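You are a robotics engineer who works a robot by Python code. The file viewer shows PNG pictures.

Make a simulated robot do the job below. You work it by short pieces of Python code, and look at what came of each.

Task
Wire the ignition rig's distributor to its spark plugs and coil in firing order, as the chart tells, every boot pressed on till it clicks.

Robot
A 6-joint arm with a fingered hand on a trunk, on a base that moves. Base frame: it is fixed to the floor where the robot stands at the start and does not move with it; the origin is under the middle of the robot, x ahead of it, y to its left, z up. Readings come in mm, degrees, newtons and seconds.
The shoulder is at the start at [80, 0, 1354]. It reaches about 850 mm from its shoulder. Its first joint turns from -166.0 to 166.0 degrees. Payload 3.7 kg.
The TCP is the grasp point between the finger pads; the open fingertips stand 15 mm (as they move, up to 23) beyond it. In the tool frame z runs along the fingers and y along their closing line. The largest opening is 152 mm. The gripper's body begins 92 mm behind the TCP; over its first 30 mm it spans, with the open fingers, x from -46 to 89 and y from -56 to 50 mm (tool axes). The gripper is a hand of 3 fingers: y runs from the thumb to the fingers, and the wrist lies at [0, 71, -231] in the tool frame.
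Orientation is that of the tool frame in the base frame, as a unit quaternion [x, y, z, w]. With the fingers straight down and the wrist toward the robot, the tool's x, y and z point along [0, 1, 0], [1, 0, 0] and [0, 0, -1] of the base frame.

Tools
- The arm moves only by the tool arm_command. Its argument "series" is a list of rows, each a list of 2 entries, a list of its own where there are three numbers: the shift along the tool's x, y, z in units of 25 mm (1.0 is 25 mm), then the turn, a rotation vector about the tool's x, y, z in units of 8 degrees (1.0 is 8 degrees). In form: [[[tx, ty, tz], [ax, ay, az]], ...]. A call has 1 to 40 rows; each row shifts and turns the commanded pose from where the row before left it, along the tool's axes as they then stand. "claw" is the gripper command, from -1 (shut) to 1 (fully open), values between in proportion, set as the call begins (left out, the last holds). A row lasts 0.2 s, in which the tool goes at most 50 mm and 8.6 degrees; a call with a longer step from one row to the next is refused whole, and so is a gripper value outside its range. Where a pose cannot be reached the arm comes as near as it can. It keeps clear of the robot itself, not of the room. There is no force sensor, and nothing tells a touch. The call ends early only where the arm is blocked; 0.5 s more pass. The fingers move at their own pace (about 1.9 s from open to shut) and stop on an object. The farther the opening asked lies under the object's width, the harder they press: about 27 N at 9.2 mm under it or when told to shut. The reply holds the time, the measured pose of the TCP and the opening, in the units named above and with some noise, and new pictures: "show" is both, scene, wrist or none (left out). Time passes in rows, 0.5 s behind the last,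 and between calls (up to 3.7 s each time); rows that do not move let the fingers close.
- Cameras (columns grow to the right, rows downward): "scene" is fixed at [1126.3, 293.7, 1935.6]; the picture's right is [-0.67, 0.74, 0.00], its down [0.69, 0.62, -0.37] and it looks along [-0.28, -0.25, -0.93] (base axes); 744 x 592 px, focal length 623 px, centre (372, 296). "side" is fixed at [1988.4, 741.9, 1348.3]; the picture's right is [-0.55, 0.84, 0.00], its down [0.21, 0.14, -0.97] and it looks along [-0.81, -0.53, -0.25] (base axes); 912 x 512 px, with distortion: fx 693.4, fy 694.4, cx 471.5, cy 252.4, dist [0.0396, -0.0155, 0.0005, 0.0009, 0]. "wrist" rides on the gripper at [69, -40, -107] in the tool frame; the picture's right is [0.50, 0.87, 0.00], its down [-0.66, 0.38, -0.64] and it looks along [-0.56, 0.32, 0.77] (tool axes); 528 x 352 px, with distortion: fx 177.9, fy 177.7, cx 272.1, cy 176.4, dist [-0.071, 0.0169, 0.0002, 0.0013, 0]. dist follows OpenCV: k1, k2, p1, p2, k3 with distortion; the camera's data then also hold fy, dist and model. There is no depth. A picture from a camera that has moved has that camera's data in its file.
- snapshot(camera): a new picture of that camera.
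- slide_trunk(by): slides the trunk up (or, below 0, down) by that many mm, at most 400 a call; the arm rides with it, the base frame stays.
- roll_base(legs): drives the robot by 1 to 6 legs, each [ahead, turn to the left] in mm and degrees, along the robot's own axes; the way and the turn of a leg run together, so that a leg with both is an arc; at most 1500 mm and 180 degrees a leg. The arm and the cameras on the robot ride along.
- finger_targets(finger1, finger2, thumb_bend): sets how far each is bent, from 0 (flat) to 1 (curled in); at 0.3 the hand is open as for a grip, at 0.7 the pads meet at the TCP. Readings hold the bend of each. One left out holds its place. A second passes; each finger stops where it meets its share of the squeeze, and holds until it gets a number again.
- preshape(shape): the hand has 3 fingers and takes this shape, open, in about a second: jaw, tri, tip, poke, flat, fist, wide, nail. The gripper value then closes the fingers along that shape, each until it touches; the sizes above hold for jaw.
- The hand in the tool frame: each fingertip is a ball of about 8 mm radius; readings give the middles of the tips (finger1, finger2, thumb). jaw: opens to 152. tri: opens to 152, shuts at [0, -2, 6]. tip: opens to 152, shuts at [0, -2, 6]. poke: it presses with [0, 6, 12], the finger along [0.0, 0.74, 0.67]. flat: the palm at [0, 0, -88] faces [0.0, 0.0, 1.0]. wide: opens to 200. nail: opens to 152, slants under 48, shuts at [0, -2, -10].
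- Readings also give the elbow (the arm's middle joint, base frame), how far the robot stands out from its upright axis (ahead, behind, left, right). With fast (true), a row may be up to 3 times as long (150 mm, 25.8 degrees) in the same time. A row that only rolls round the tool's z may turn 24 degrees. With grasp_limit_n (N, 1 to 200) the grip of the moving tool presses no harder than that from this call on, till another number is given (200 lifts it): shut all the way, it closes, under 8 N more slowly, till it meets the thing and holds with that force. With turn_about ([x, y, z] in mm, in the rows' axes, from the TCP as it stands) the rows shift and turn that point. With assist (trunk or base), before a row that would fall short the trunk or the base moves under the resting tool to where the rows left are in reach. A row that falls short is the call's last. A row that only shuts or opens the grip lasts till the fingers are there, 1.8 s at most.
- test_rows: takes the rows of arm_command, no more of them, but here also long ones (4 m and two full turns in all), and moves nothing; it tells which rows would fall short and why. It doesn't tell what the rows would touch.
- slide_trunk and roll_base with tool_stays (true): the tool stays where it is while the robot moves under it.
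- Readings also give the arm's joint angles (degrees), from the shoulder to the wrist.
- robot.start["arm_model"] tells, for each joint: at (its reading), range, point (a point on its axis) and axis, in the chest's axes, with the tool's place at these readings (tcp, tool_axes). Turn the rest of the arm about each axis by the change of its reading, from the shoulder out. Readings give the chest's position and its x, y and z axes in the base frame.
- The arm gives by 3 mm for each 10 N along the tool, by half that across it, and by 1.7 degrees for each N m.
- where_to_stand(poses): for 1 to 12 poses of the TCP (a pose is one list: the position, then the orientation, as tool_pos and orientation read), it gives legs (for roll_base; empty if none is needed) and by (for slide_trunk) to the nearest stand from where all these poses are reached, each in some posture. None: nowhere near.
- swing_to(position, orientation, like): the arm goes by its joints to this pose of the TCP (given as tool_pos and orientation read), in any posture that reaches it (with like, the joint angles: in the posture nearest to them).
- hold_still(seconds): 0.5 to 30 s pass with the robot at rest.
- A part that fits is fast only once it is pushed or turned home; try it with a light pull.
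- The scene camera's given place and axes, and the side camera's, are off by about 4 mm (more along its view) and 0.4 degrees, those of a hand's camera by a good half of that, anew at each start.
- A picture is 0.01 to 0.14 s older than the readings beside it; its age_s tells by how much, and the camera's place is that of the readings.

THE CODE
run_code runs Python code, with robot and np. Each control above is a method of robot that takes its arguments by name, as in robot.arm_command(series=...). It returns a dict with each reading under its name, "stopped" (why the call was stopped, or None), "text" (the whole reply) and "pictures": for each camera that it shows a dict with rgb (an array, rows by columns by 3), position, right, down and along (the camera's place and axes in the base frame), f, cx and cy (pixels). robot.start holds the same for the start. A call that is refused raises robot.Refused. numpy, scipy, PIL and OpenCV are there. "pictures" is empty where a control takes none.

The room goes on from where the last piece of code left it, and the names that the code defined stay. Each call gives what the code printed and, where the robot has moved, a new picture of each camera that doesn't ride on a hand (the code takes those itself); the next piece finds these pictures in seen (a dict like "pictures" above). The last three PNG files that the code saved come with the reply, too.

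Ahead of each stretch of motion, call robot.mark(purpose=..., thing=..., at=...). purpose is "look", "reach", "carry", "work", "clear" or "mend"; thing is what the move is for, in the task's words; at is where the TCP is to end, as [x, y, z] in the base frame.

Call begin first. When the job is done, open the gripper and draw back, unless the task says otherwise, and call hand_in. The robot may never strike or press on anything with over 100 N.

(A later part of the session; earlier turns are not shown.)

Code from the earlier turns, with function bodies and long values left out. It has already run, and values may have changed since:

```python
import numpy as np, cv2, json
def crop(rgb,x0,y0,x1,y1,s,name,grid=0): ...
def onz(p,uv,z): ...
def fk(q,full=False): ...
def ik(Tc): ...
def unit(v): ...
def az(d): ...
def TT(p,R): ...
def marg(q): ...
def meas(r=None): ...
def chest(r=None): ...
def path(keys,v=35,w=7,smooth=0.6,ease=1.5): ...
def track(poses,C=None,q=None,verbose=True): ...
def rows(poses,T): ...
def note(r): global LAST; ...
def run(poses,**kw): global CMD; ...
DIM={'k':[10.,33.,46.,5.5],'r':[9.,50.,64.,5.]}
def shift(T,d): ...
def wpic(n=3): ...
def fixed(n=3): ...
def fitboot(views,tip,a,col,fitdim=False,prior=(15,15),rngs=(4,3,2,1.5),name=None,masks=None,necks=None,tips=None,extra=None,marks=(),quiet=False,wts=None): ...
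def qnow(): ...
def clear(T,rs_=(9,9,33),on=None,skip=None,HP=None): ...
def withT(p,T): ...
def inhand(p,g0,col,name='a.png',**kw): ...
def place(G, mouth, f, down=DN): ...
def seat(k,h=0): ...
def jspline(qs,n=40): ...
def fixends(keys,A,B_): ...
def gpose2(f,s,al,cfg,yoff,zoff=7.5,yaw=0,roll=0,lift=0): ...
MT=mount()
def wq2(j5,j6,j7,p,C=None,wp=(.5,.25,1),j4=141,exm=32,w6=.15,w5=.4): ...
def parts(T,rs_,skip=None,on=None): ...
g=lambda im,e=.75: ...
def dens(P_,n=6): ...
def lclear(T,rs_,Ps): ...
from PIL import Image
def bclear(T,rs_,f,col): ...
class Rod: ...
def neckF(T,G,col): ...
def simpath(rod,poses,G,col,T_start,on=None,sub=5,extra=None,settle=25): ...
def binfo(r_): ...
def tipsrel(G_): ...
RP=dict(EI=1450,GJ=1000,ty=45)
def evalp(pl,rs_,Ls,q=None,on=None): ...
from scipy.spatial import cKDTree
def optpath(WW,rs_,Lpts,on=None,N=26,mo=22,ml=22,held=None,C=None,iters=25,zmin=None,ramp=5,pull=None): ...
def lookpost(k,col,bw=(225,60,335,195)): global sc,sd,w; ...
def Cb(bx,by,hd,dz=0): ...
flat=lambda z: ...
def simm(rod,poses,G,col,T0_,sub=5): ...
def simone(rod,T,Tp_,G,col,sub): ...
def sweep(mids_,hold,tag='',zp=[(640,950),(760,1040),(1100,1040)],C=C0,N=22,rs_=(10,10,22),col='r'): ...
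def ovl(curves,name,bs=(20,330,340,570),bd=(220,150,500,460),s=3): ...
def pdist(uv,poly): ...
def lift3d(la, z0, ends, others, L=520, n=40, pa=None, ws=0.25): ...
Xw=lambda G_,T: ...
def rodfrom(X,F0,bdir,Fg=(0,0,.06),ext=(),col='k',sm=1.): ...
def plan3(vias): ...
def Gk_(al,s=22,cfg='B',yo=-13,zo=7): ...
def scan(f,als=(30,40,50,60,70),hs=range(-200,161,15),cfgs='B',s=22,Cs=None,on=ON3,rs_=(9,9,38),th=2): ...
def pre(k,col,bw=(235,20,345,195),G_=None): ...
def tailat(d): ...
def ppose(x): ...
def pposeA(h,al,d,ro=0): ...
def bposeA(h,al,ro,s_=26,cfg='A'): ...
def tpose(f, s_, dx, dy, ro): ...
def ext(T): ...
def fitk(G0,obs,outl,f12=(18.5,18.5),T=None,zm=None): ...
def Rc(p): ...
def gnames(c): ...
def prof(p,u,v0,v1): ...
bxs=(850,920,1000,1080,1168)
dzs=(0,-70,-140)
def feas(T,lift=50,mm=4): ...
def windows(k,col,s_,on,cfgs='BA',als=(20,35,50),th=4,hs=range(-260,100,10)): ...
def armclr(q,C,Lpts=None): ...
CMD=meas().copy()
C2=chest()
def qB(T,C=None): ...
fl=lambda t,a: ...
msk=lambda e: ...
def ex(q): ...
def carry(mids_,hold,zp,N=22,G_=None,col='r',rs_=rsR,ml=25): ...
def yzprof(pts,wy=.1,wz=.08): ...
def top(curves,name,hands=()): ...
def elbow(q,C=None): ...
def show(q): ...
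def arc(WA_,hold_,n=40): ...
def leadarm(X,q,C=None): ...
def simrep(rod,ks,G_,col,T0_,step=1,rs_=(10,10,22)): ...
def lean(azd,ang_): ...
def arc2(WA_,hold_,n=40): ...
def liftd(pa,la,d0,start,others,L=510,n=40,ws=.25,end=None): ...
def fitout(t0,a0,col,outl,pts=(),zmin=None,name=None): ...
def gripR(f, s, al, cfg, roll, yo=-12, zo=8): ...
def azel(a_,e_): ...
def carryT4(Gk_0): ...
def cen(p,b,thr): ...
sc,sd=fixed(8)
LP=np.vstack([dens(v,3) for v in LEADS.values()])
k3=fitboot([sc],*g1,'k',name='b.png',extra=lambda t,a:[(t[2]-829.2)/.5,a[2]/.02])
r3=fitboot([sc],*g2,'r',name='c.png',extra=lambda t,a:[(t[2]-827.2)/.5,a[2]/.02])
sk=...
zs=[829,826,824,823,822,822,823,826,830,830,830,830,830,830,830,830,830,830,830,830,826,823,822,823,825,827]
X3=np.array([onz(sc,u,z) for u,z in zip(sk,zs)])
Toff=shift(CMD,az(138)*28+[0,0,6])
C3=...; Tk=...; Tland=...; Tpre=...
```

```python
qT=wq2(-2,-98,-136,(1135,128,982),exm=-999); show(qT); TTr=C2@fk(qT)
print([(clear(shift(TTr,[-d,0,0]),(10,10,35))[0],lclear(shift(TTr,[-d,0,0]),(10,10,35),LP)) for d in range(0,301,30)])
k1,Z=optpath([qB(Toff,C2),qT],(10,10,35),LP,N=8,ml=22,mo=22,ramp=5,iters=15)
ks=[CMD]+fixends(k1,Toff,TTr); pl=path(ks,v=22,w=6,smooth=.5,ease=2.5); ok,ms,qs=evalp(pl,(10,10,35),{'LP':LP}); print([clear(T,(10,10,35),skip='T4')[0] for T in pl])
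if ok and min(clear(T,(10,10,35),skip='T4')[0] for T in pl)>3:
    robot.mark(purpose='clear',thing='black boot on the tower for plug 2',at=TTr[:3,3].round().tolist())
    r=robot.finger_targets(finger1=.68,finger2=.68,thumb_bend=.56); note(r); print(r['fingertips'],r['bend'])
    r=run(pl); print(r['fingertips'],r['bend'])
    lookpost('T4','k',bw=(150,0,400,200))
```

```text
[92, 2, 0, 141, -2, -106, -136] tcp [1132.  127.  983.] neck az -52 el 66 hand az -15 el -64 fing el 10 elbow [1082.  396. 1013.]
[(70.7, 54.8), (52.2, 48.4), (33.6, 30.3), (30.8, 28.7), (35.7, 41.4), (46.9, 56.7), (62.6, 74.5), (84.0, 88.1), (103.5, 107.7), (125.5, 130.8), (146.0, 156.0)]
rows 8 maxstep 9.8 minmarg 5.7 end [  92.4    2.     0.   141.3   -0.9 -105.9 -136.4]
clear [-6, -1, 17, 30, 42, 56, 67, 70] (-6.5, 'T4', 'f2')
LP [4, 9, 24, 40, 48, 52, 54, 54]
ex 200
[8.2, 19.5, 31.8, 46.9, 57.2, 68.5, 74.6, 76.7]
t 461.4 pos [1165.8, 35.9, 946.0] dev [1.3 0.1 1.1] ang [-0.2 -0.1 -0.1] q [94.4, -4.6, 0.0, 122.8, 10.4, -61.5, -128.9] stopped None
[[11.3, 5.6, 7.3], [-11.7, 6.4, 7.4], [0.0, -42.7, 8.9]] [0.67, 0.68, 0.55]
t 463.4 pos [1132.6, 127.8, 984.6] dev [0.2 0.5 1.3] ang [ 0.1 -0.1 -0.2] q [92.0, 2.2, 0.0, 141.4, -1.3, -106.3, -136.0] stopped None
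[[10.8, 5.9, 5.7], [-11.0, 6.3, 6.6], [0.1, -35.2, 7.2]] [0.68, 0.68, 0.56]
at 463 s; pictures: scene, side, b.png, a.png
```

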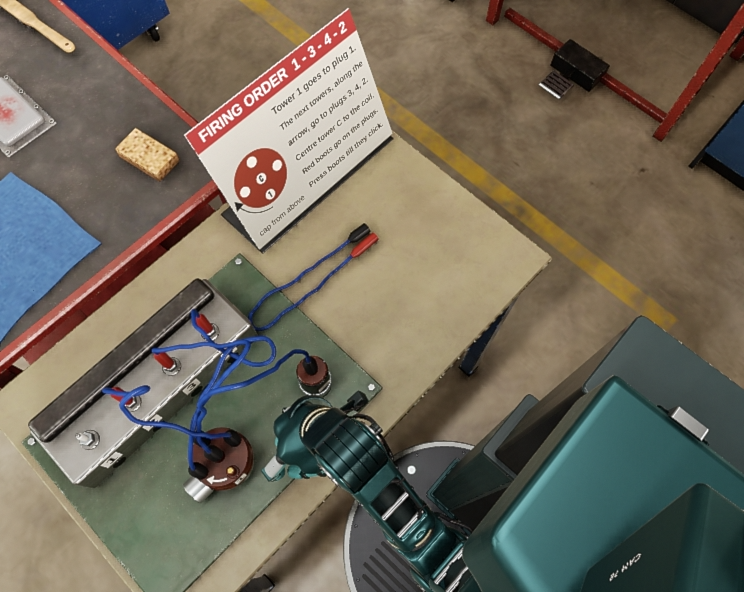

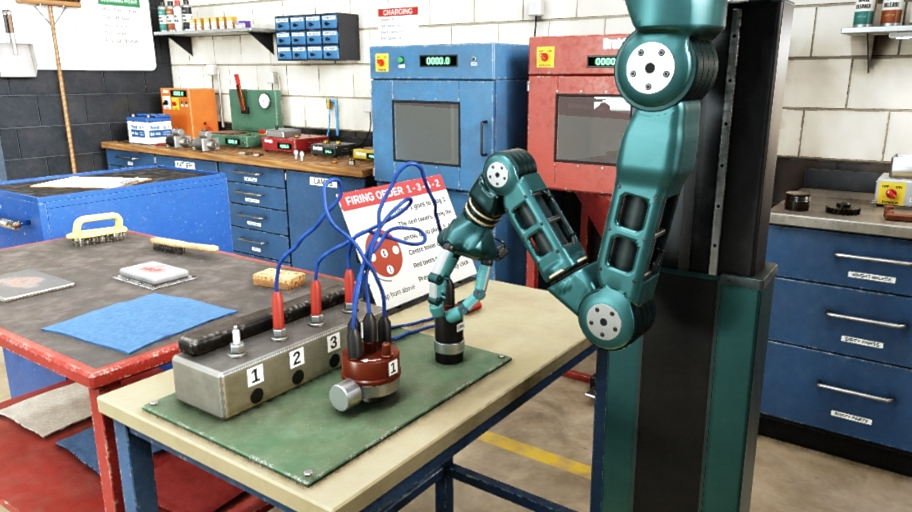

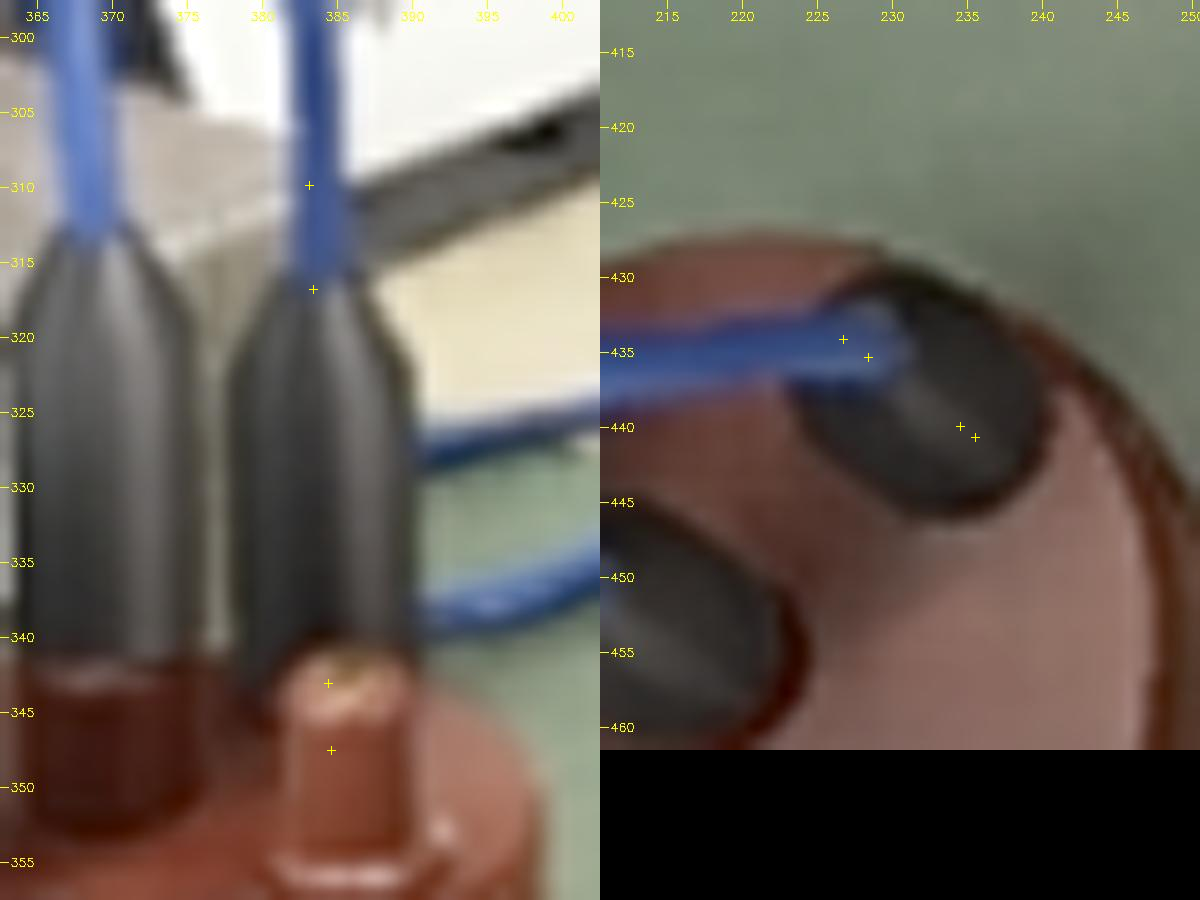

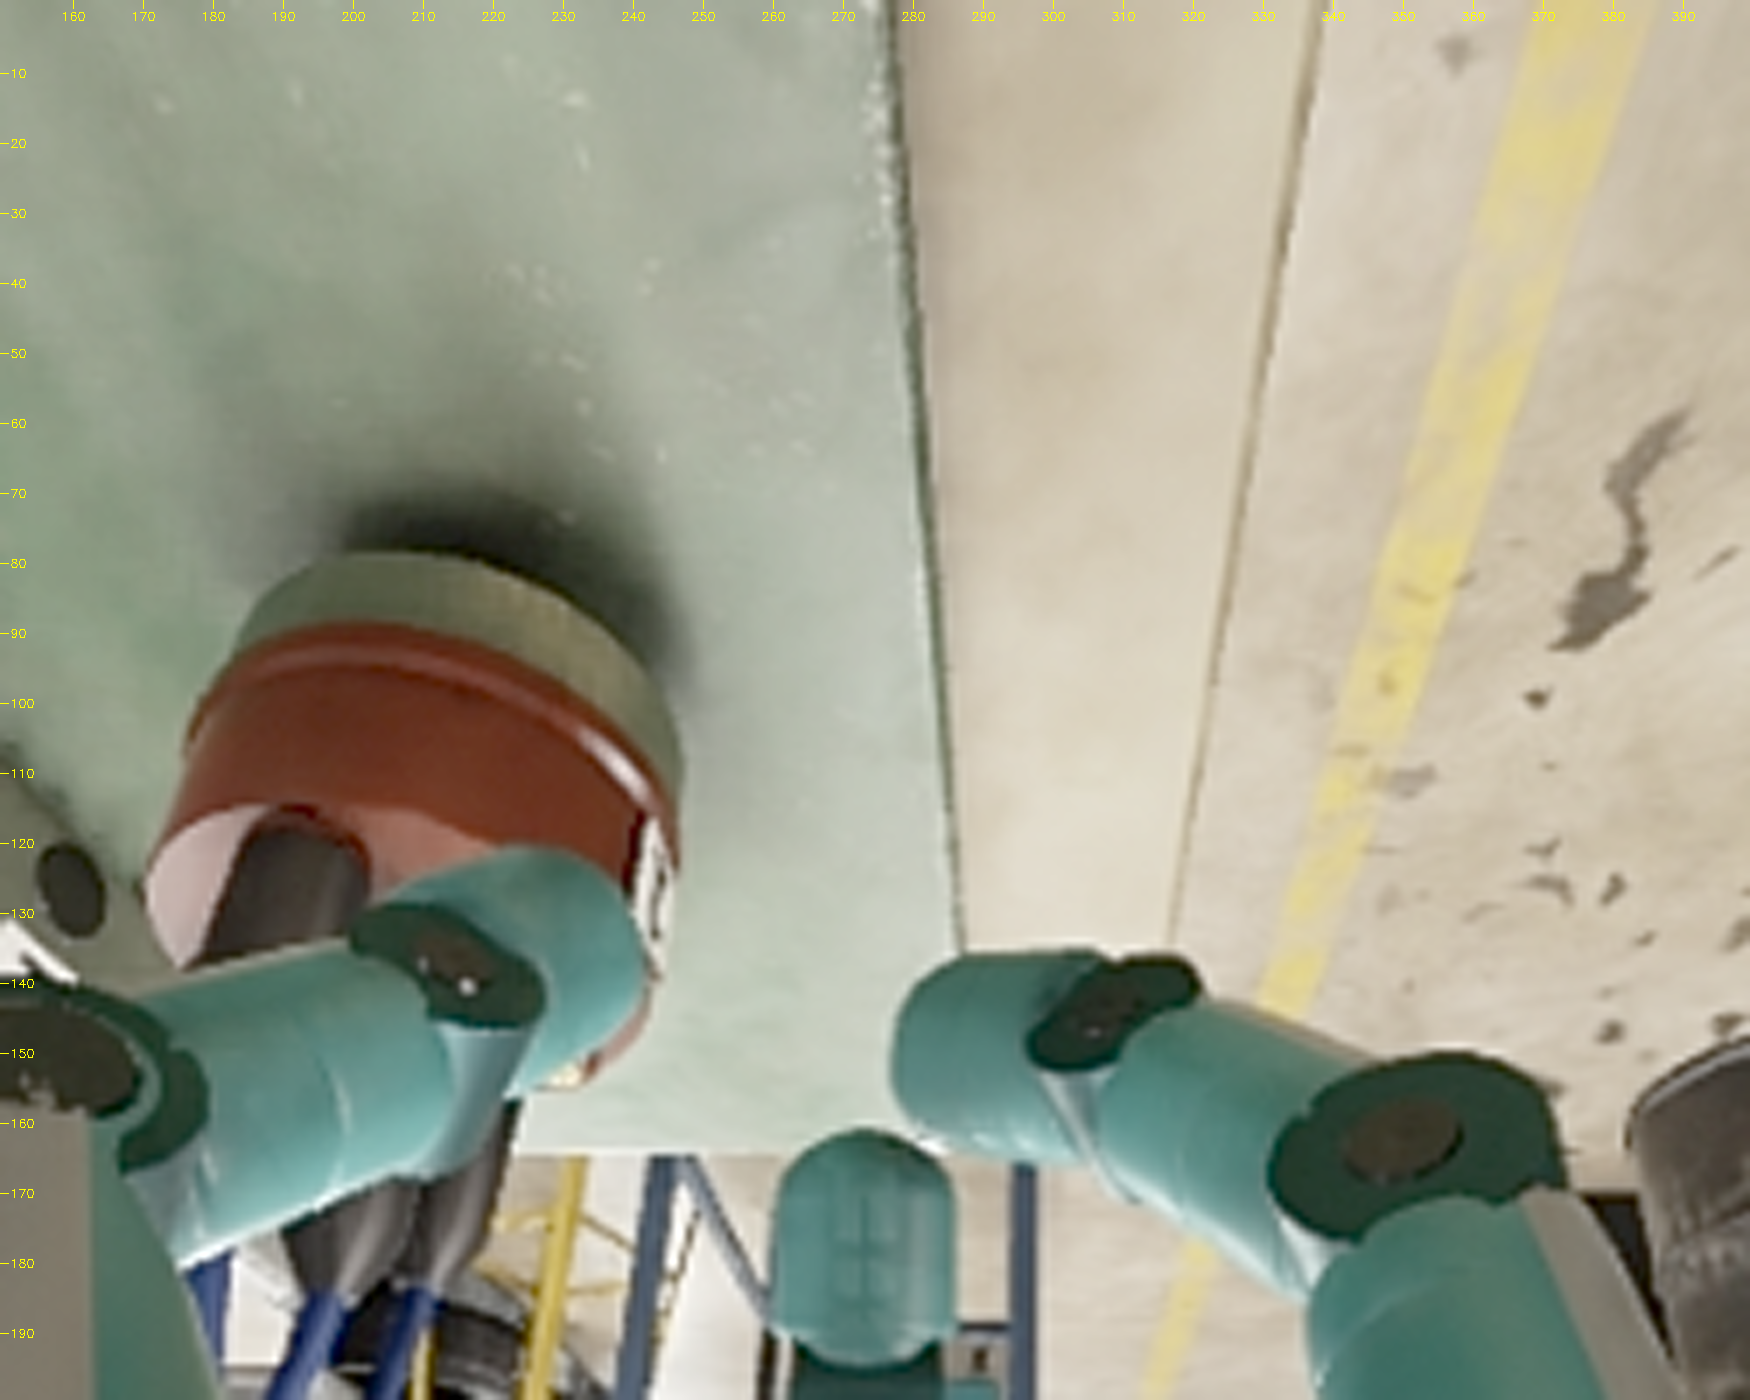

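```python
robot.mark(purpose='reach',thing='black boot of the last lead, for tower 1',at=[790,-108,880])
r=robot.roll_base(legs=[[-266,0]]); note(r); CMD=meas(); C2=chest(); print(C2[:3,3],r['stopped'])
Tk=gpose2(k3,23,26,'B',-14.3,zoff=8.3,yaw=-5); Tland=shift(Tk,-k3[1]*58+[0,-4.5,2]); Tpre=shift(Tland,[0,0,40])
qm=wq2(-22,-85,-154,(825,10,935),exm=-999)
ks=fixends(jspline([qnow(),qm,qB(Tpre,C2)],40),CMD,Tpre); pl=path(ks,v=40,w=7.5,smooth=.5,ease=2.5); ok,ms,qs=evalp(pl,(10,10,35),{'LP':LP}); print([T[:3,3].round().tolist() for T in pl])
if ok and r['stopped'] is None and min(clear(T,(10,10,35))[0] for T in pl)>20 and min(marg(q) for q in qs)>4:
    r=run(pl); sc,sd=fixed(4); w=wpic(5); M=meas(); wv=withT(w,M@MT)
    k3w=fitboot([wv],k3[0],k3[1],'k',name='a.png',prior=(6,8)); r3w=fitboot([wv],r3[0],r3[1],'r',name='b.png',prior=(6,8))
    Image.fromarray(g(w['rgb'],.7)).resize((1056,704)).save('c.png')
```

```text
t 465.5 pos [865.1, 126.5, 985.7] dev [-267.3   -0.8    2.4] ang [ 0.   0.1 -0.1] q [92.1, 2.4, 0.0, 141.2, -1.2, -106.4, -136.1] stopped None
[ 734.6  442.3 1353.7] None
rows 11 maxstep 15.0 minmarg 6.7 end [  80.3   40.6    0.    50.1  -38.4  -62.5 -158.2]
clear [121, 115, 107, 103, 100, 95, 79, 64, 52, 45, 43] (43.2, 'table', 'f2')
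LP [99, 99, 99, 99, 99, 99, 92, 80, 80, 81, 82]
ex 200
[[863.0, 121.0, 983.0], [857.0, 107.0, 976.0], [849.0, 83.0, 965.0], [840.0, 57.0, 954.0], [830.0, 26.0, 942.0], [819.0, -8.0, 928.0], [809.0, -43.0, 913.0], [800.0, -74.0, 899.0], [794.0, -96.0, 887.0], [791.0, -106.0, 881.0], [790.0, -109.0, 878.0]]
t 468.0 pos [789.1, -109.9, 876.8] dev [-0.5 -0.9 -1.6] ang [ 0.2 -0.1 -0.1] q [80.1, 40.8, 0.0, 49.6, -38.5, -62.4, -158.0] stopped None
tip [ 699.2 -109.1  829.9] az 171.6 el 0.6 a [-98.9  14.7   1.1] [(150, 0.15)]
tip [701.6 -84.1 828.1] az 175.1 el -1.6 a [-99.6   8.6  -2.7] [(173, 0.17)]
at 468 s; pictures: scene, side, a.png, b.png, c.png
```

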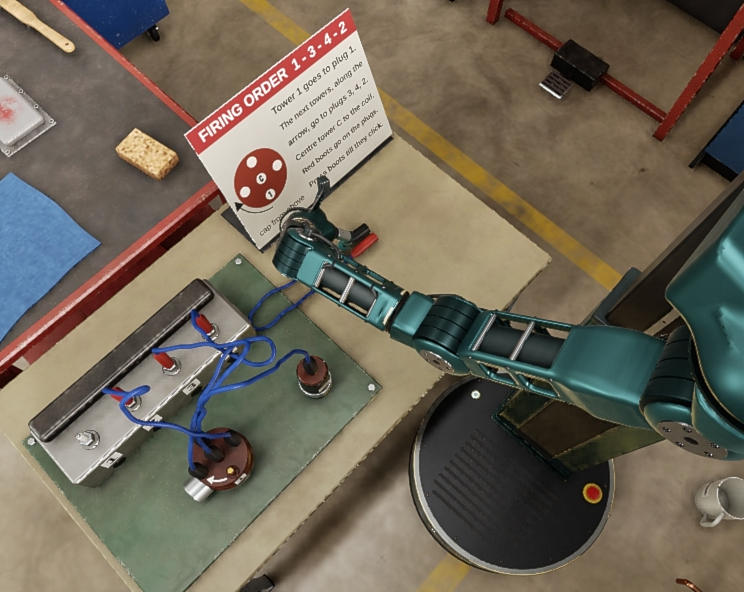

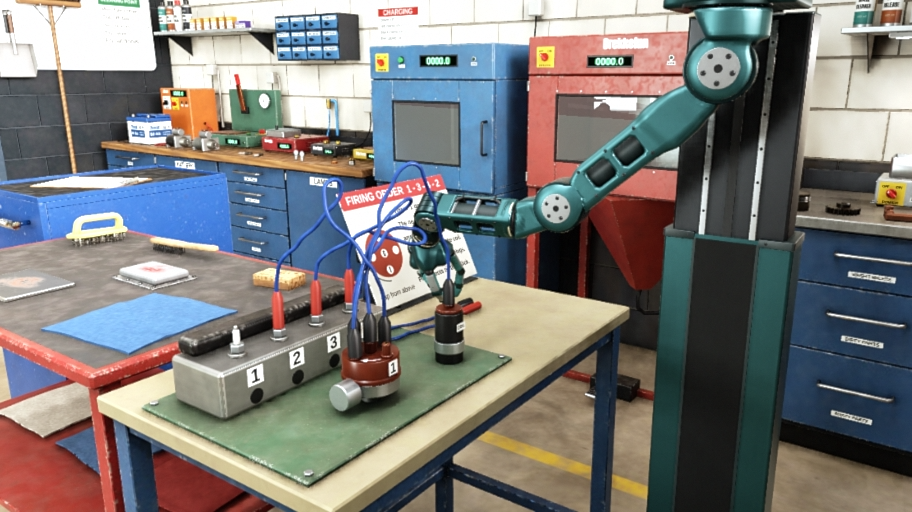

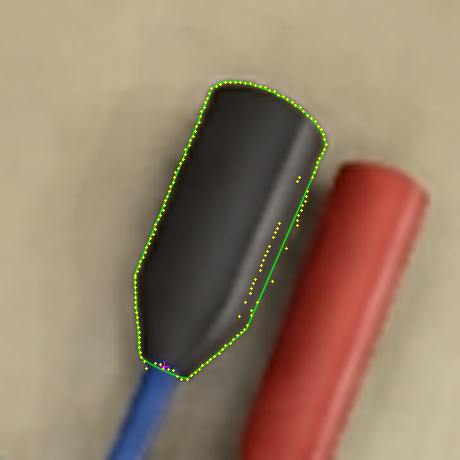

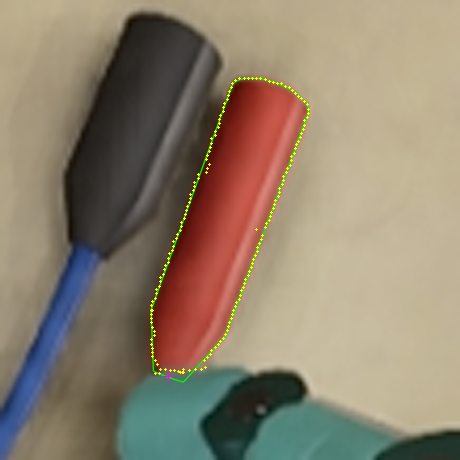

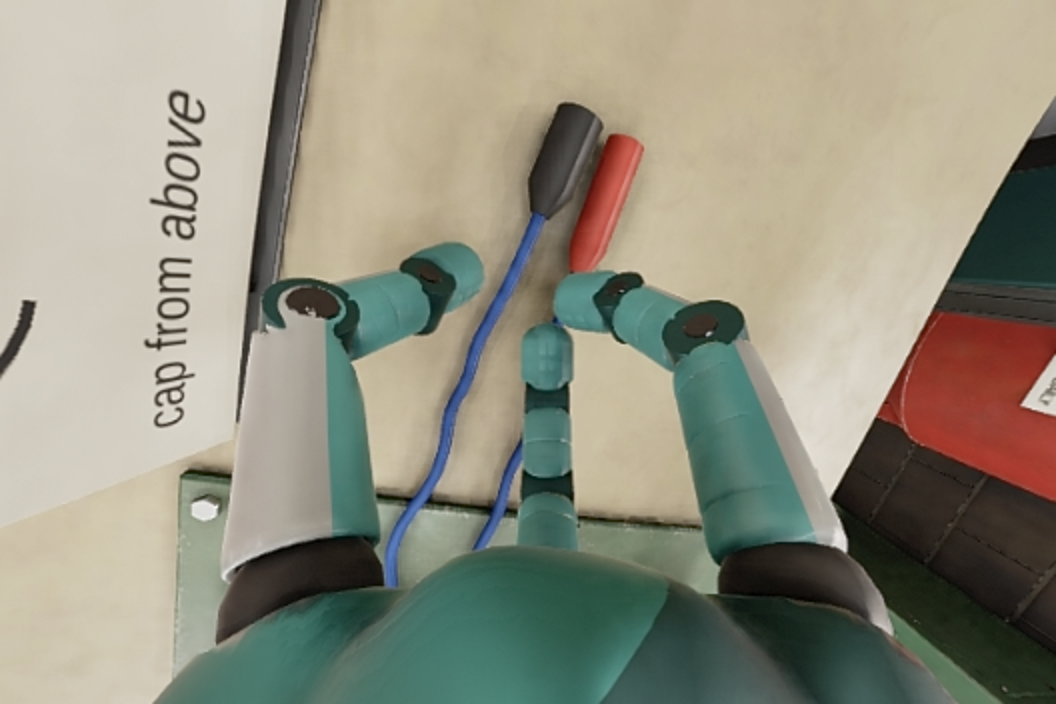

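```python
kf=(k3w[0],unit([k3w[1][0],k3w[1][1],0]),DIM['k']); kf[0][2]=829.7
Tk=gpose2(kf,22.5,26,'B',-14.6,zoff=8.3,yaw=-3); dv=M[:3,3]-CMD[:3,3]
Tl=shift(Tk,-kf[1]*50+[0,-3.0,2.5]); Tm=shift(Tk,-kf[1]*24+[0,0,1.5]); Te=shift(Tk,[0,0,.5])
for T in (Tl,Tm,Te): print(T[:3,3],qB(T,C2).round(),clear(T,(10,10,35)),bclear(T,(10.5,10.5,35),r3w,'r'),bclear(T,(10.5,10.5,35),kf,'k'),lclear(T,(10,10,35),dens(X3)))
pl=path([CMD]+[shift(T,-dv) for T in (shift(Tl,[3,0,8]),Tl,Tm,Te)],v=12,w=3,smooth=.35,ease=1.5); print(len(pl),[(T[:3,3]+dv).round(1).tolist() for T in pl],[bclear(shift(T,dv),(10.5,10.5,35),r3w,'r') for T in pl]); ok,ms,qs=track(pl)
robot.mark(purpose='reach',thing='black boot of the last lead, for tower 1',at=Te[:3,3].round().tolist())
r=run(pl); print(r['fingertips']); sc,sd=fixed(3); w=wpic(5); M=meas()
Gq=inhand(w,Gk_(26,22.5,'B',yo=-14.6,zo=8.3),'k',name='a.png',prior=(6,10)); tipsrel(Gq); print(M[:3,:3]@Gq[0]+M[:3,3],np.array(r['fingertips'])@M[:3,:3].T+M[:3,3])
Image.fromarray(g(w['rgb'],.7)).resize((1056,704)).save('c.png')
```

```text
[ 777.4 -109.2  839.7] [  82.   42.    0.   38.  -42.  -53. -152.] (4.5, 'table', 'f2') [3.1, 13.0, 41.7] [17.2, 30.8, 24.8] 3.9
[ 751.7 -102.4  838.7] [  84.   39.    0.   44.  -39.  -54. -157.] (3.5, 'table', 'f2') [-6.2, -5.7, 31.4] [5.7, 9.9, 7.8] -2.2
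[728.  -98.9 837.7] [  87.   37.    0.   47.  -37.  -53. -161.] (2.5, 'table', 'f2') [-7.4, -12.7, 29.9] [2.0, 0.2, 1.4] 1.5
9 [[788.0, -109.8, 873.0], [784.9, -109.6, 862.6], [781.5, -109.3, 851.4], [776.3, -108.8, 841.1], [765.2, -106.0, 839.2], [753.9, -103.0, 838.7], [742.3, -101.0, 838.3], [731.7, -99.4, 837.8], [728.0, -98.9, 837.7]] [[33.6, 35.7, 55.0], [23.2, 26.9, 49.1], [12.5, 18.8, 44.2], [3.5, 11.9, 41.3], [-3.1, 1.9, 36.4], [-5.8, -4.3, 31.8], [-6.7, -9.7, 30.8], [-7.2, -12.5, 30.1], [-7.4, -12.7, 29.9]]
rows 9 maxstep 3.1 minmarg 10.9 end [  87.    36.9    0.    48.7  -37.1  -54.  -161.1]
t 470.3 pos [728.7, -97.4, 838.4] dev [ 0.2  0.6 -0.9] ang [ 0.1 -0.1  0.1] q [86.9, 37.3, 0.0, 47.9, -37.1, -53.7, -160.9] stopped None
[[10.8, 5.9, 5.7], [-8.8, 5.8, 5.9], [0.1, -35.2, 7.2]]
mouth in tool [ 21.2 -17.   17.1] axis [90.6 -5.5 42.1] tilt 24.9 tips s [15.5 33.1 22.3] dist [22.9 21.1 19.5] h [-5.4  3.  -0.6]
G [ 21.2 -17.   17.1] [90.6 -5.5 42.1] s [15.5 33.1 22.3] h [-5.4  3.  -0.6] lat [ 22.2  20.9 -19.5]
[ 699.3 -108.8  832.2] [[ 717.9  -89.2  838. ]
 [ 735.1  -92.7  829.3]
 [ 718.6 -131.3  831.9]]
at 470 s; pictures: scene, side, a.png, c.png
```

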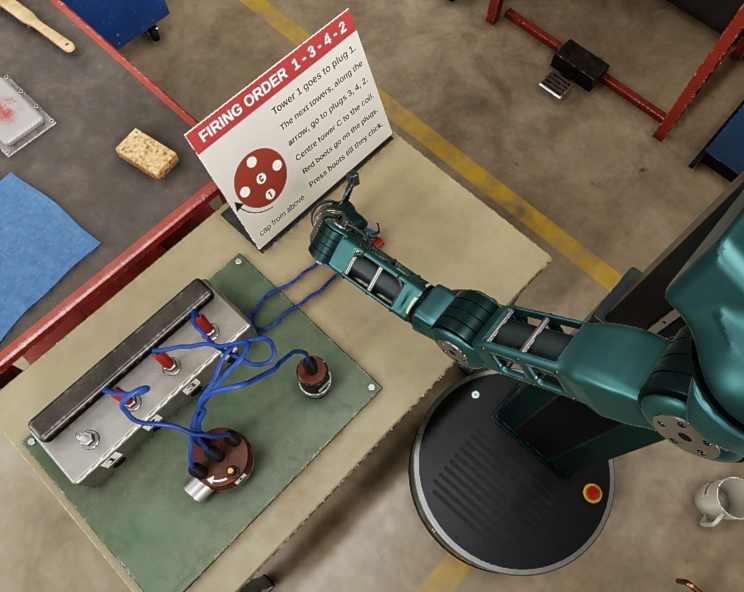

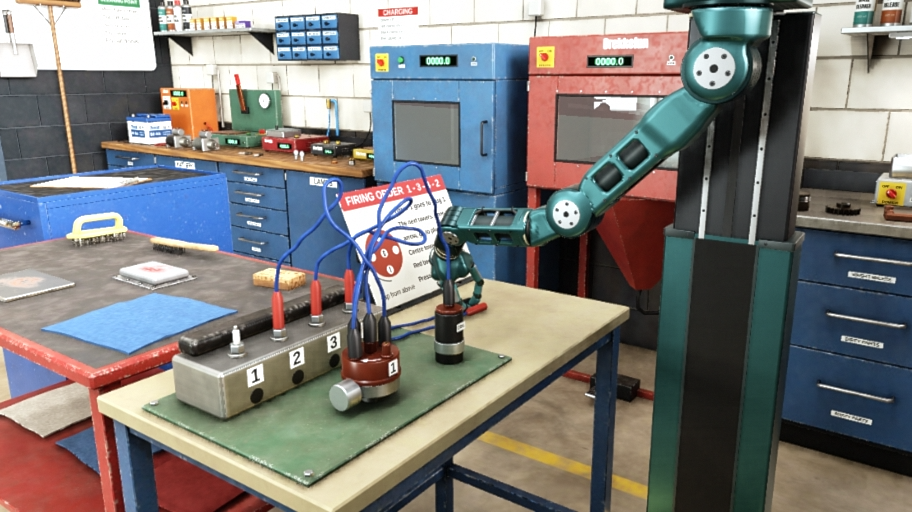

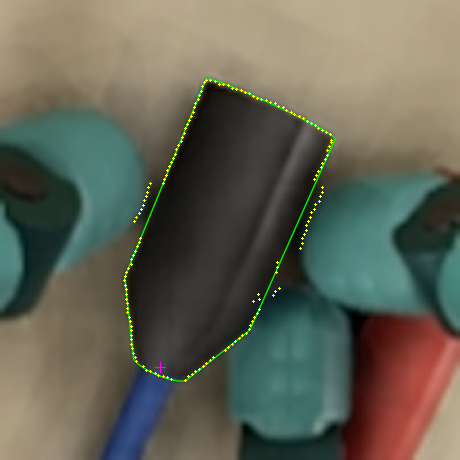

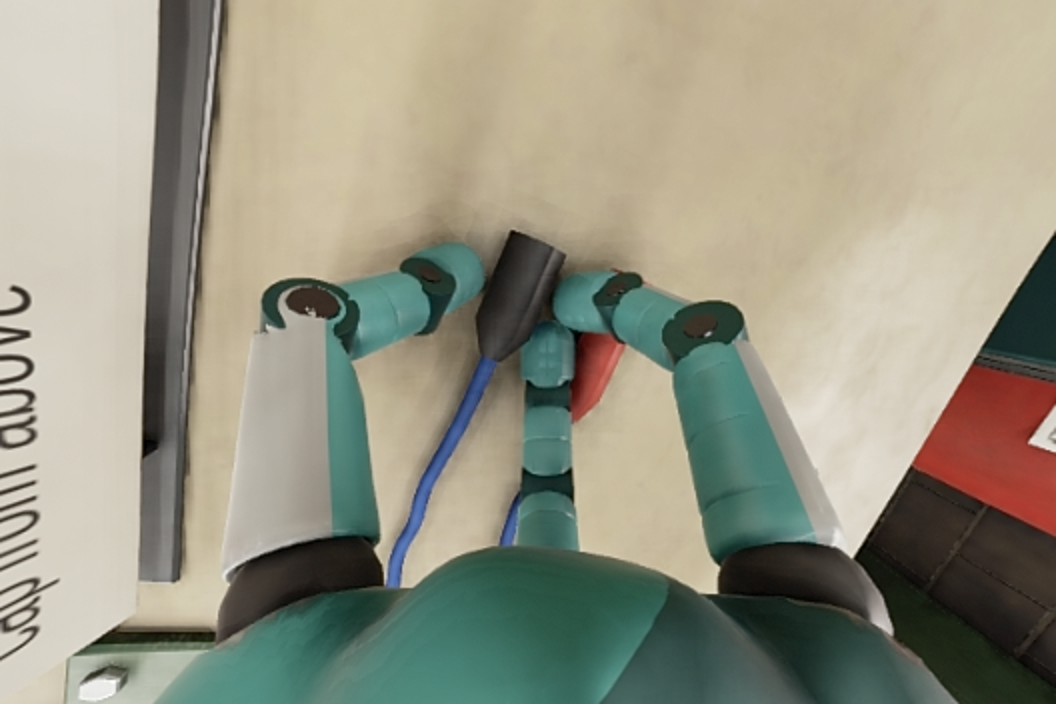

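```python
robot.mark(purpose='reach',thing='grip the black boot of the last lead',at=(CMD[:3,3]+[-2,-3,-2]).round().tolist())
r=run([shift(CMD,[-1.2,-1.6,-.8]),shift(CMD,[-2,-2.6,-2.2])])
r=robot.finger_targets(finger1=.70,finger2=.70,thumb_bend=.75); note(r); print(r['fingertips'],r['bend'])
sc,sd=fixed(3); w=wpic(5); M=meas(); Mz=M.copy()
Gq=inhand(w,(Gq[0]+[0,5,1],Gq[1]),'k',name='a.png',prior=(4,8),masks=[lambda e:((e[:,1]<132)|(e[:,1]>160))]); tipsrel(Gq); print(M[:3,:3]@Gq[0]+M[:3,3])
crop(g(w['rgb'],.6),215,85,325,215,8,'b.png',5)
```

```text
t 471.3 pos [726.2, -99.5, 838.6] dev [-0.3  1.1  1.5] ang [ 0.1 -0.   0. ] q [87.2, 38.0, 0.0, 46.5, -37.3, -53.1, -160.7] stopped None
t 472.6 pos [726.8, -103.4, 839.4] dev [ 0.3 -2.8  2.3] ang [-0.3  0.2  0.3] q [87.2, 38.0, 0.0, 46.6, -37.6, -52.7, -160.5] stopped None
[[7.5, 4.6, 7.2], [-8.4, 4.4, 6.1], [-0.1, -27.0, 11.3]] [0.69, 0.69, 0.65]
mouth in tool [ 20.  -11.2  18.5] axis [90.   6.2 43.2] tilt 25.6 tips s [15.2 30.  22.2] dist [17.4 17.5 14.7] h [-5.2  0.7  2.7]
G [ 20.  -11.2  18.5] [90.   6.2 43.2] s [15.2 30.  22.2] h [-5.2  0.7  2.7] lat [ 16.6  17.5 -14.4]
[ 699.  -109.4  831.7]
at 473 s; pictures: scene, side, a.png, b.png
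```

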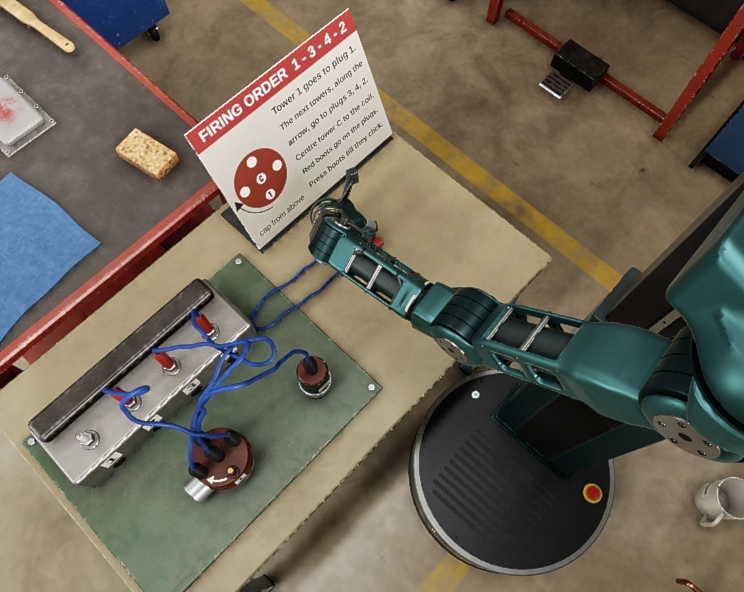

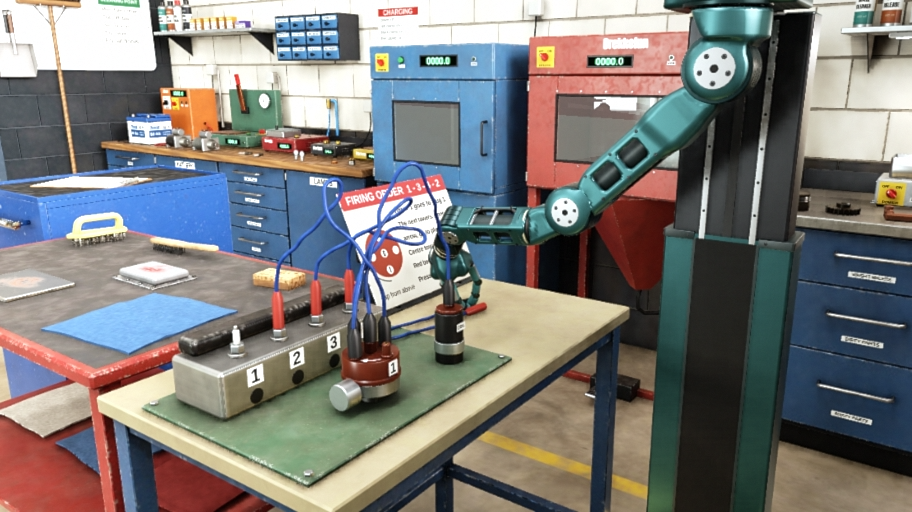

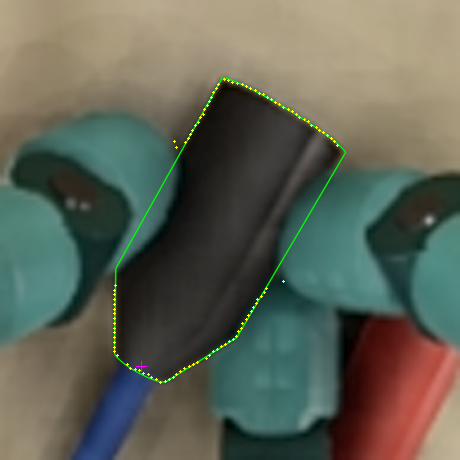

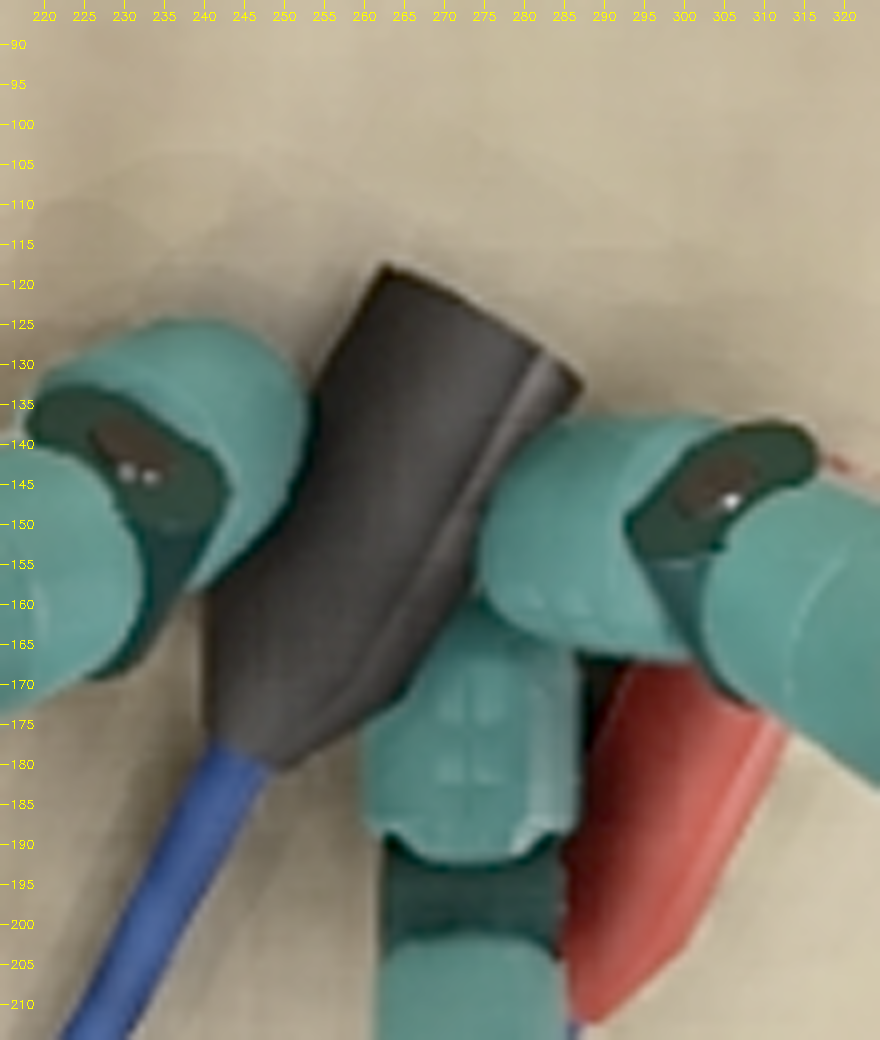

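```python
G=Gq; F0=neckF(M,G,'k'); X=X3.copy(); X[:,:2]+=[-3,-1]; X[-6:,1]+=np.linspace(1,14,6); X[0]=F0[:3,3]
d=np.r_[0,np.cumsum(np.linalg.norm(np.diff(X,axis=0),axis=1))]; Y=np.array([np.interp(np.linspace(0,d[-1],41),d,X[:,j]) for j in range(3)]).T; Y[:,2]+=1
rod3=Rod(Y,F0,r3w[1],col='r',**RP); rod3,o=simpath(rod3,[M],G,'k',M,settle=10); print(binfo(rod3))
WA=[((-38,-62,-162),(730,-92,915)),((-44,-75,-164),(735,-50,1110)),((-55,-80,-165),(745,0,1310)),((-72,-84,-165),(765,40,1500)),((-85,-88,-165),(792,52,1640))]
qa=[qnow()]+[wq2(*j,p,exm=-999) for j,p in WA]
for q in qa: show(q)
Tup=TT([727,-102,868],M[:3,:3]); ks=jspline(qa[1:],40); pl=path([CMD,Tup]+ks,v=38,w=6.5,smooth=.6,ease=4); print(len(pl))
r=robot.test_rows(series=rows(pl,CMD)); print(r['text'][:200])
rA,outA=simrep(rod3,pl,G,'k',M,2,rs_=(9,9,27))
rB,outB,_=simm(rA,[shift(pl[-1],[d,0,0]) for d in np.linspace(30,270,9)],G,'k',pl[-1],sub=3); print([(X[-1].round().tolist(),cKDTree(LP).query(X)[0].min().round()) for X in outB[::2]])
top(outA[1::4]+[outB[-1]],'a.png')
```

```text
mouth [701. -67. 827.] az 175 el 0
[87, 38, 0, 47, -38, -53, -160] tcp [ 727. -103.  840.] neck az -15 el 0 hand az 170 el -64 fing el 0 elbow [ 826.  207. 1106.]
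[86, 27, 0, 80, -38, -62, -162] tcp [731. -93. 915.] neck az -18 el 4 hand az -166 el -64 fing el -14 elbow [ 827.  260. 1064.]
[82, 22, 0, 123, -44, -75, -164] tcp [ 736.  -52. 1110.] neck az -20 el 14 hand az -133 el -50 fing el -39 elbow [ 836.  284. 1050.]
[76, 42, 0, 141, -59, -89, -165] tcp [ 746.   -7. 1310.] neck az -21 el 35 hand az -120 el -35 fing el -50 elbow [ 877.  197. 1124.]
[66, 70, 0, 140, -72, -84, -165] tcp [ 766.   38. 1500.] neck az -3 el 50 hand az -115 el -15 fing el -44 elbow [ 951.  142. 1267.]
[59, 100, 0, 106, -85, -88, -165] tcp [ 794.   50. 1640.] neck az -18 el 54 hand az -117 el -26 fing el -39 elbow [ 985.  162. 1445.]
27
every row is in reach
fingertips at the last pose, as now bent (base frame): [[786.0, 50.0, 1627.0], [795.0, 40.0, 1638.0], [764.0, 43.0, 1651.0]]
rows 27 maxstep 10.2 minmarg 5.9 end [  59.    99.6    0.   106.1  -85.   -88.  -165. ]
0 [ 727. -101.  842.] J567 [ -37.  -53. -161.] tail [704. -68. 827.] dLP 184.0 arm 185 hand 129.1 7.3 (123, 122)
2 [728. -99. 879.] J567 [ -35.  -60. -165.] tail [703. -68. 827.] dLP 184.0 arm 199 hand 125.7 43.7 (124, 127)
4 [730. -92. 927.] J567 [ -38.  -63. -163.] tail [704. -64. 827.] dLP 182.0 arm 200 hand 117.6 91.9 (125, 132)
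6 [ 732.  -85. 1001.] J567 [ -39.  -67. -163.] tail [704. -54. 827.] dLP 158.0 arm 201 hand 134.4 161.4 (143, 160)
8 [ 734.  -66. 1073.] J567 [ -42.  -72. -164.] tail [700. -49. 827.] dLP 129.0 arm 201 hand 157.9 200.9 (167, 182)
10 [ 736.  -39. 1143.] J567 [ -46.  -78. -164.] tail [695. -46. 827.] dLP 130.0 arm 201 hand 185.0 247.6 (190, 187)
12 [ 738.  -22. 1215.] J567 [ -51.  -84. -165.] tail [704. -43. 826.] dLP 159.0 arm 197 hand 214.4 294.4 (202, 207)
14 [ 743.   -8. 1288.] J567 [ -57.  -88. -165.] tail [789. -35. 844.] dLP 155.0 arm 192 hand 244.2 349.1 (178, 182)
16 [ 753.   -1. 1362.] J567 [ -62.  -88. -165.] tail [807. -29. 927.] dLP 166.0 arm 169 hand 270.5 394.7 (151, 174)
18 [ 762.   14. 1434.] J567 [ -67.  -86. -165.] tail [ 819.  -16. 1008.] dLP 181.0 arm 127 hand 302.8 440.4 (133, 190)
20 [ 765.   41. 1503.] J567 [ -72.  -84. -165.] tail [ 826.   11. 1087.] dLP 187.0 arm 87 hand 348.1 494.4 (134, 235)
22 [ 772.   59. 1575.] J567 [ -79.  -85. -165.] tail [ 832.   35. 1165.] dLP 208.0 arm 64 hand 412.7 554.3 (170, 316)
24 [ 787.   54. 1627.] J567 [ -84.  -87. -165.] tail [ 847.   30. 1218.] dLP 223.0 arm 88 hand 469.8 571.9 (223, 384)
26 [ 792.   52. 1640.] J567 [ -85.  -88. -165.] tail [ 854.   22. 1233.] dLP 226.0 arm 108 hand 486.3 575.4 (240, 403)
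mouth [ 853.   22. 1230.] az 171 el -74
[([870.0, 24.0, 1232.0], np.float64(212.0)), ([927.0, 24.0, 1232.0], np.float64(166.0)), ([986.0, 24.0, 1232.0], np.float64(118.0)), ([1046.0, 24.0, 1232.0], np.float64(74.0)), ([1106.0, 24.0, 1232.0], np.float64(40.0))]
at 473 s; pictures: scene, side, a.png
```

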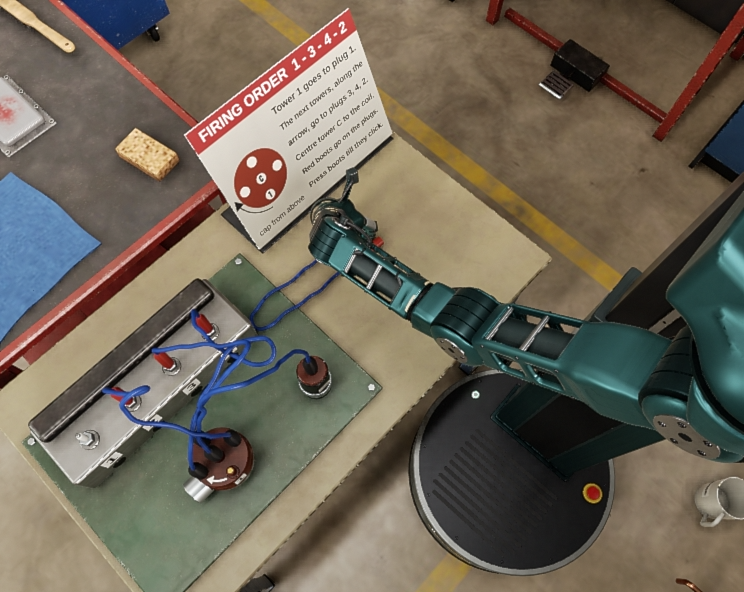

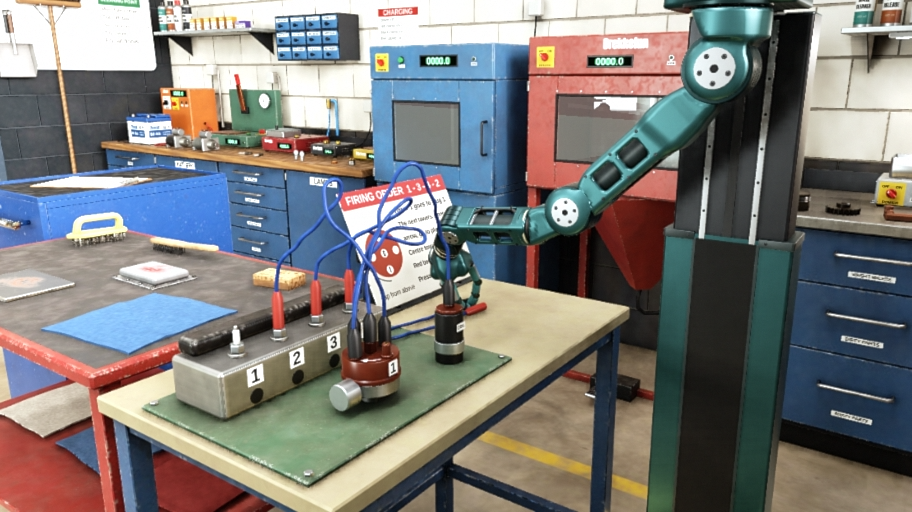

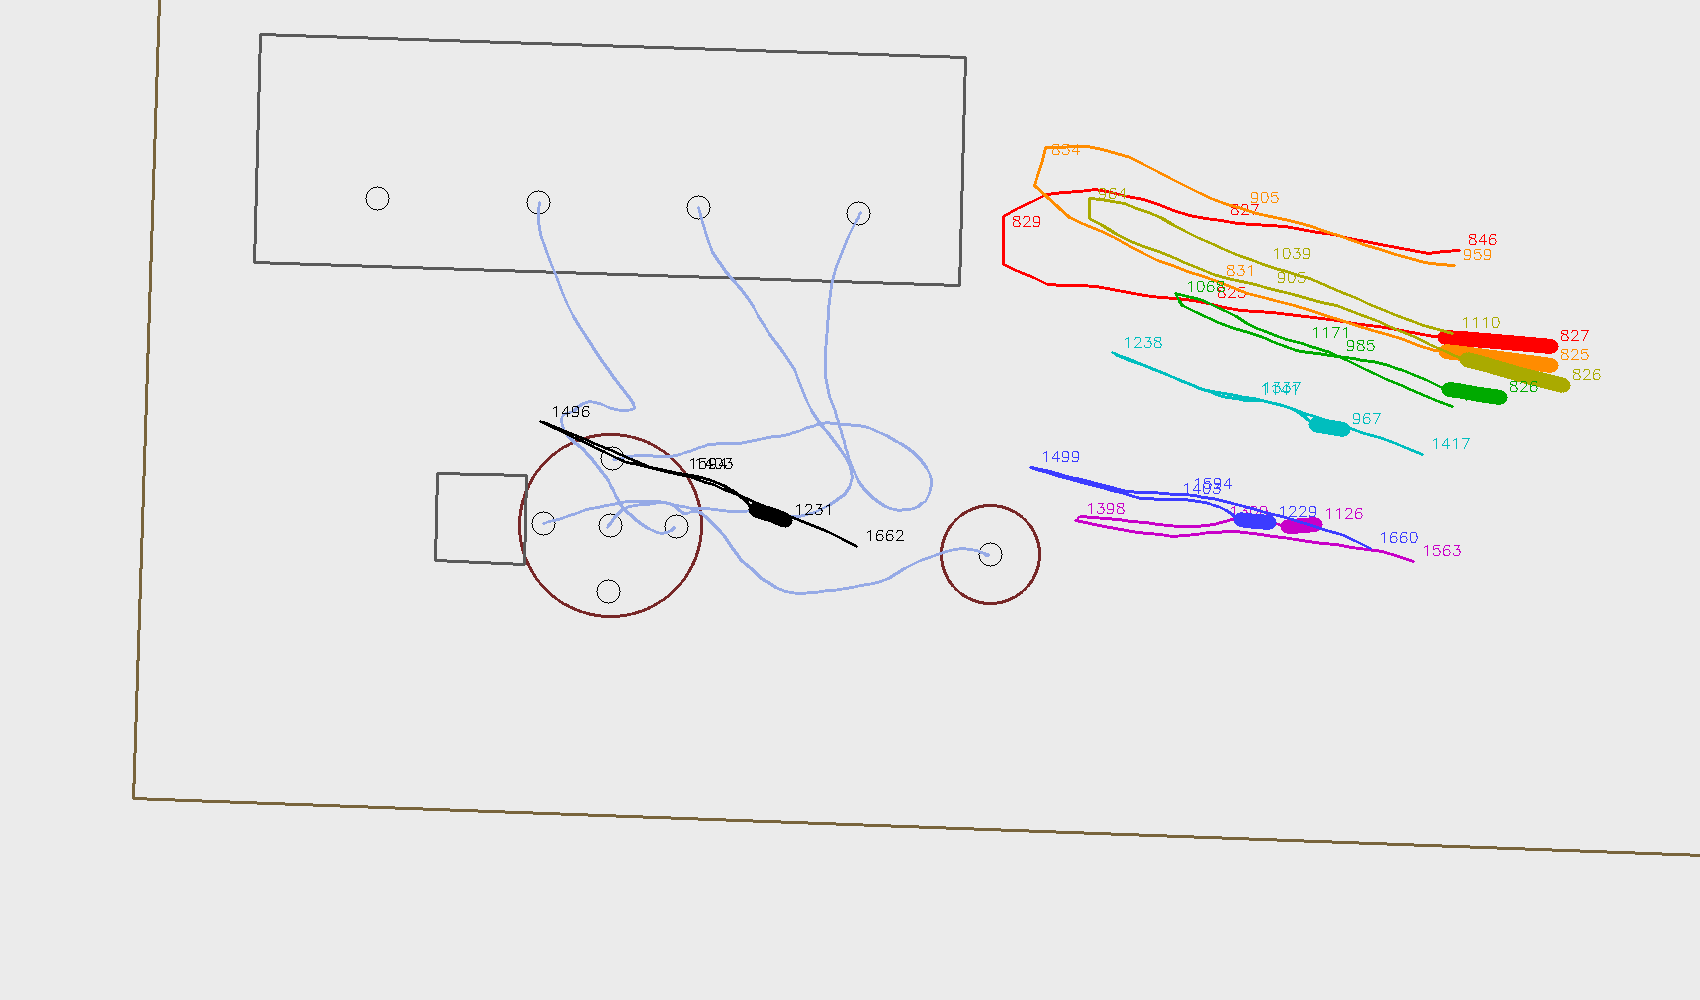

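```python
WA=[((-38,-62,-162),(730,-92,915)),((-44,-75,-164),(735,-55,1110)),((-56,-86,-165),(745,-12,1310)),((-72,-85,-165),(768,35,1510)),((-86,-86,-165),(800,62,1675))]
qa=[qnow()]+[wq2(*j,p,exm=-999) for j,p in WA]; show(qa[-1])
ks=jspline(qa[1:],40); pl=path([CMD,Tup]+ks,v=38,w=6.5,smooth=.6,ease=5); ok,ms,qs=track(pl)
r=robot.test_rows(series=rows(pl,CMD)); print(r['text'][:60])
if 'every row' in r['text']:
    robot.mark(purpose='carry',thing='last lead, by its black boot, to tower 1',at=pl[-1][:3,3].round().tolist())
    r=run(pl); print(r['fingertips'])
    rA,outA,_=simm(rod3,pl,G,'k',Mz,sub=4); print(binfo(rA))
    sc,sd=fixed(4); w=wpic(3)
    ovl([outA[-1]],'a.png',bs=(100,0,500,350),bd=(300,0,620,350),s=2.5); Image.fromarray(g(w['rgb'],.7)).resize((1056,704)).save('c.png')
```

```text
[56, 105, 0, 101, -86, -86, -165] tcp [ 802.   60. 1675.] neck az -16 el 53 hand az -117 el -25 fing el -40 elbow [ 993.  179. 1474.]
rows 29 maxstep 9.7 minmarg 6.1 end [  56.2  104.8    0.   100.6  -86.   -86.  -165. ]
every row is in reach
fingertips at the last pose, as now be
t 478.8 pos [797.2, 60.7, 1673.9] dev [-2.8 -1.3 -1.1] ang [ 0.2 -0.   0.1] q [56.5, 104.8, 0.0, 100.8, -85.8, -86.3, -165.4] stopped None
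[[8.3, 4.9, 6.2], [-8.4, 4.4, 6.1], [-0.1, -27.0, 11.3]]
mouth [ 862.   33. 1264.] az 173 el -74
at 486 s; pictures: scene, side, a.png, c.png
```

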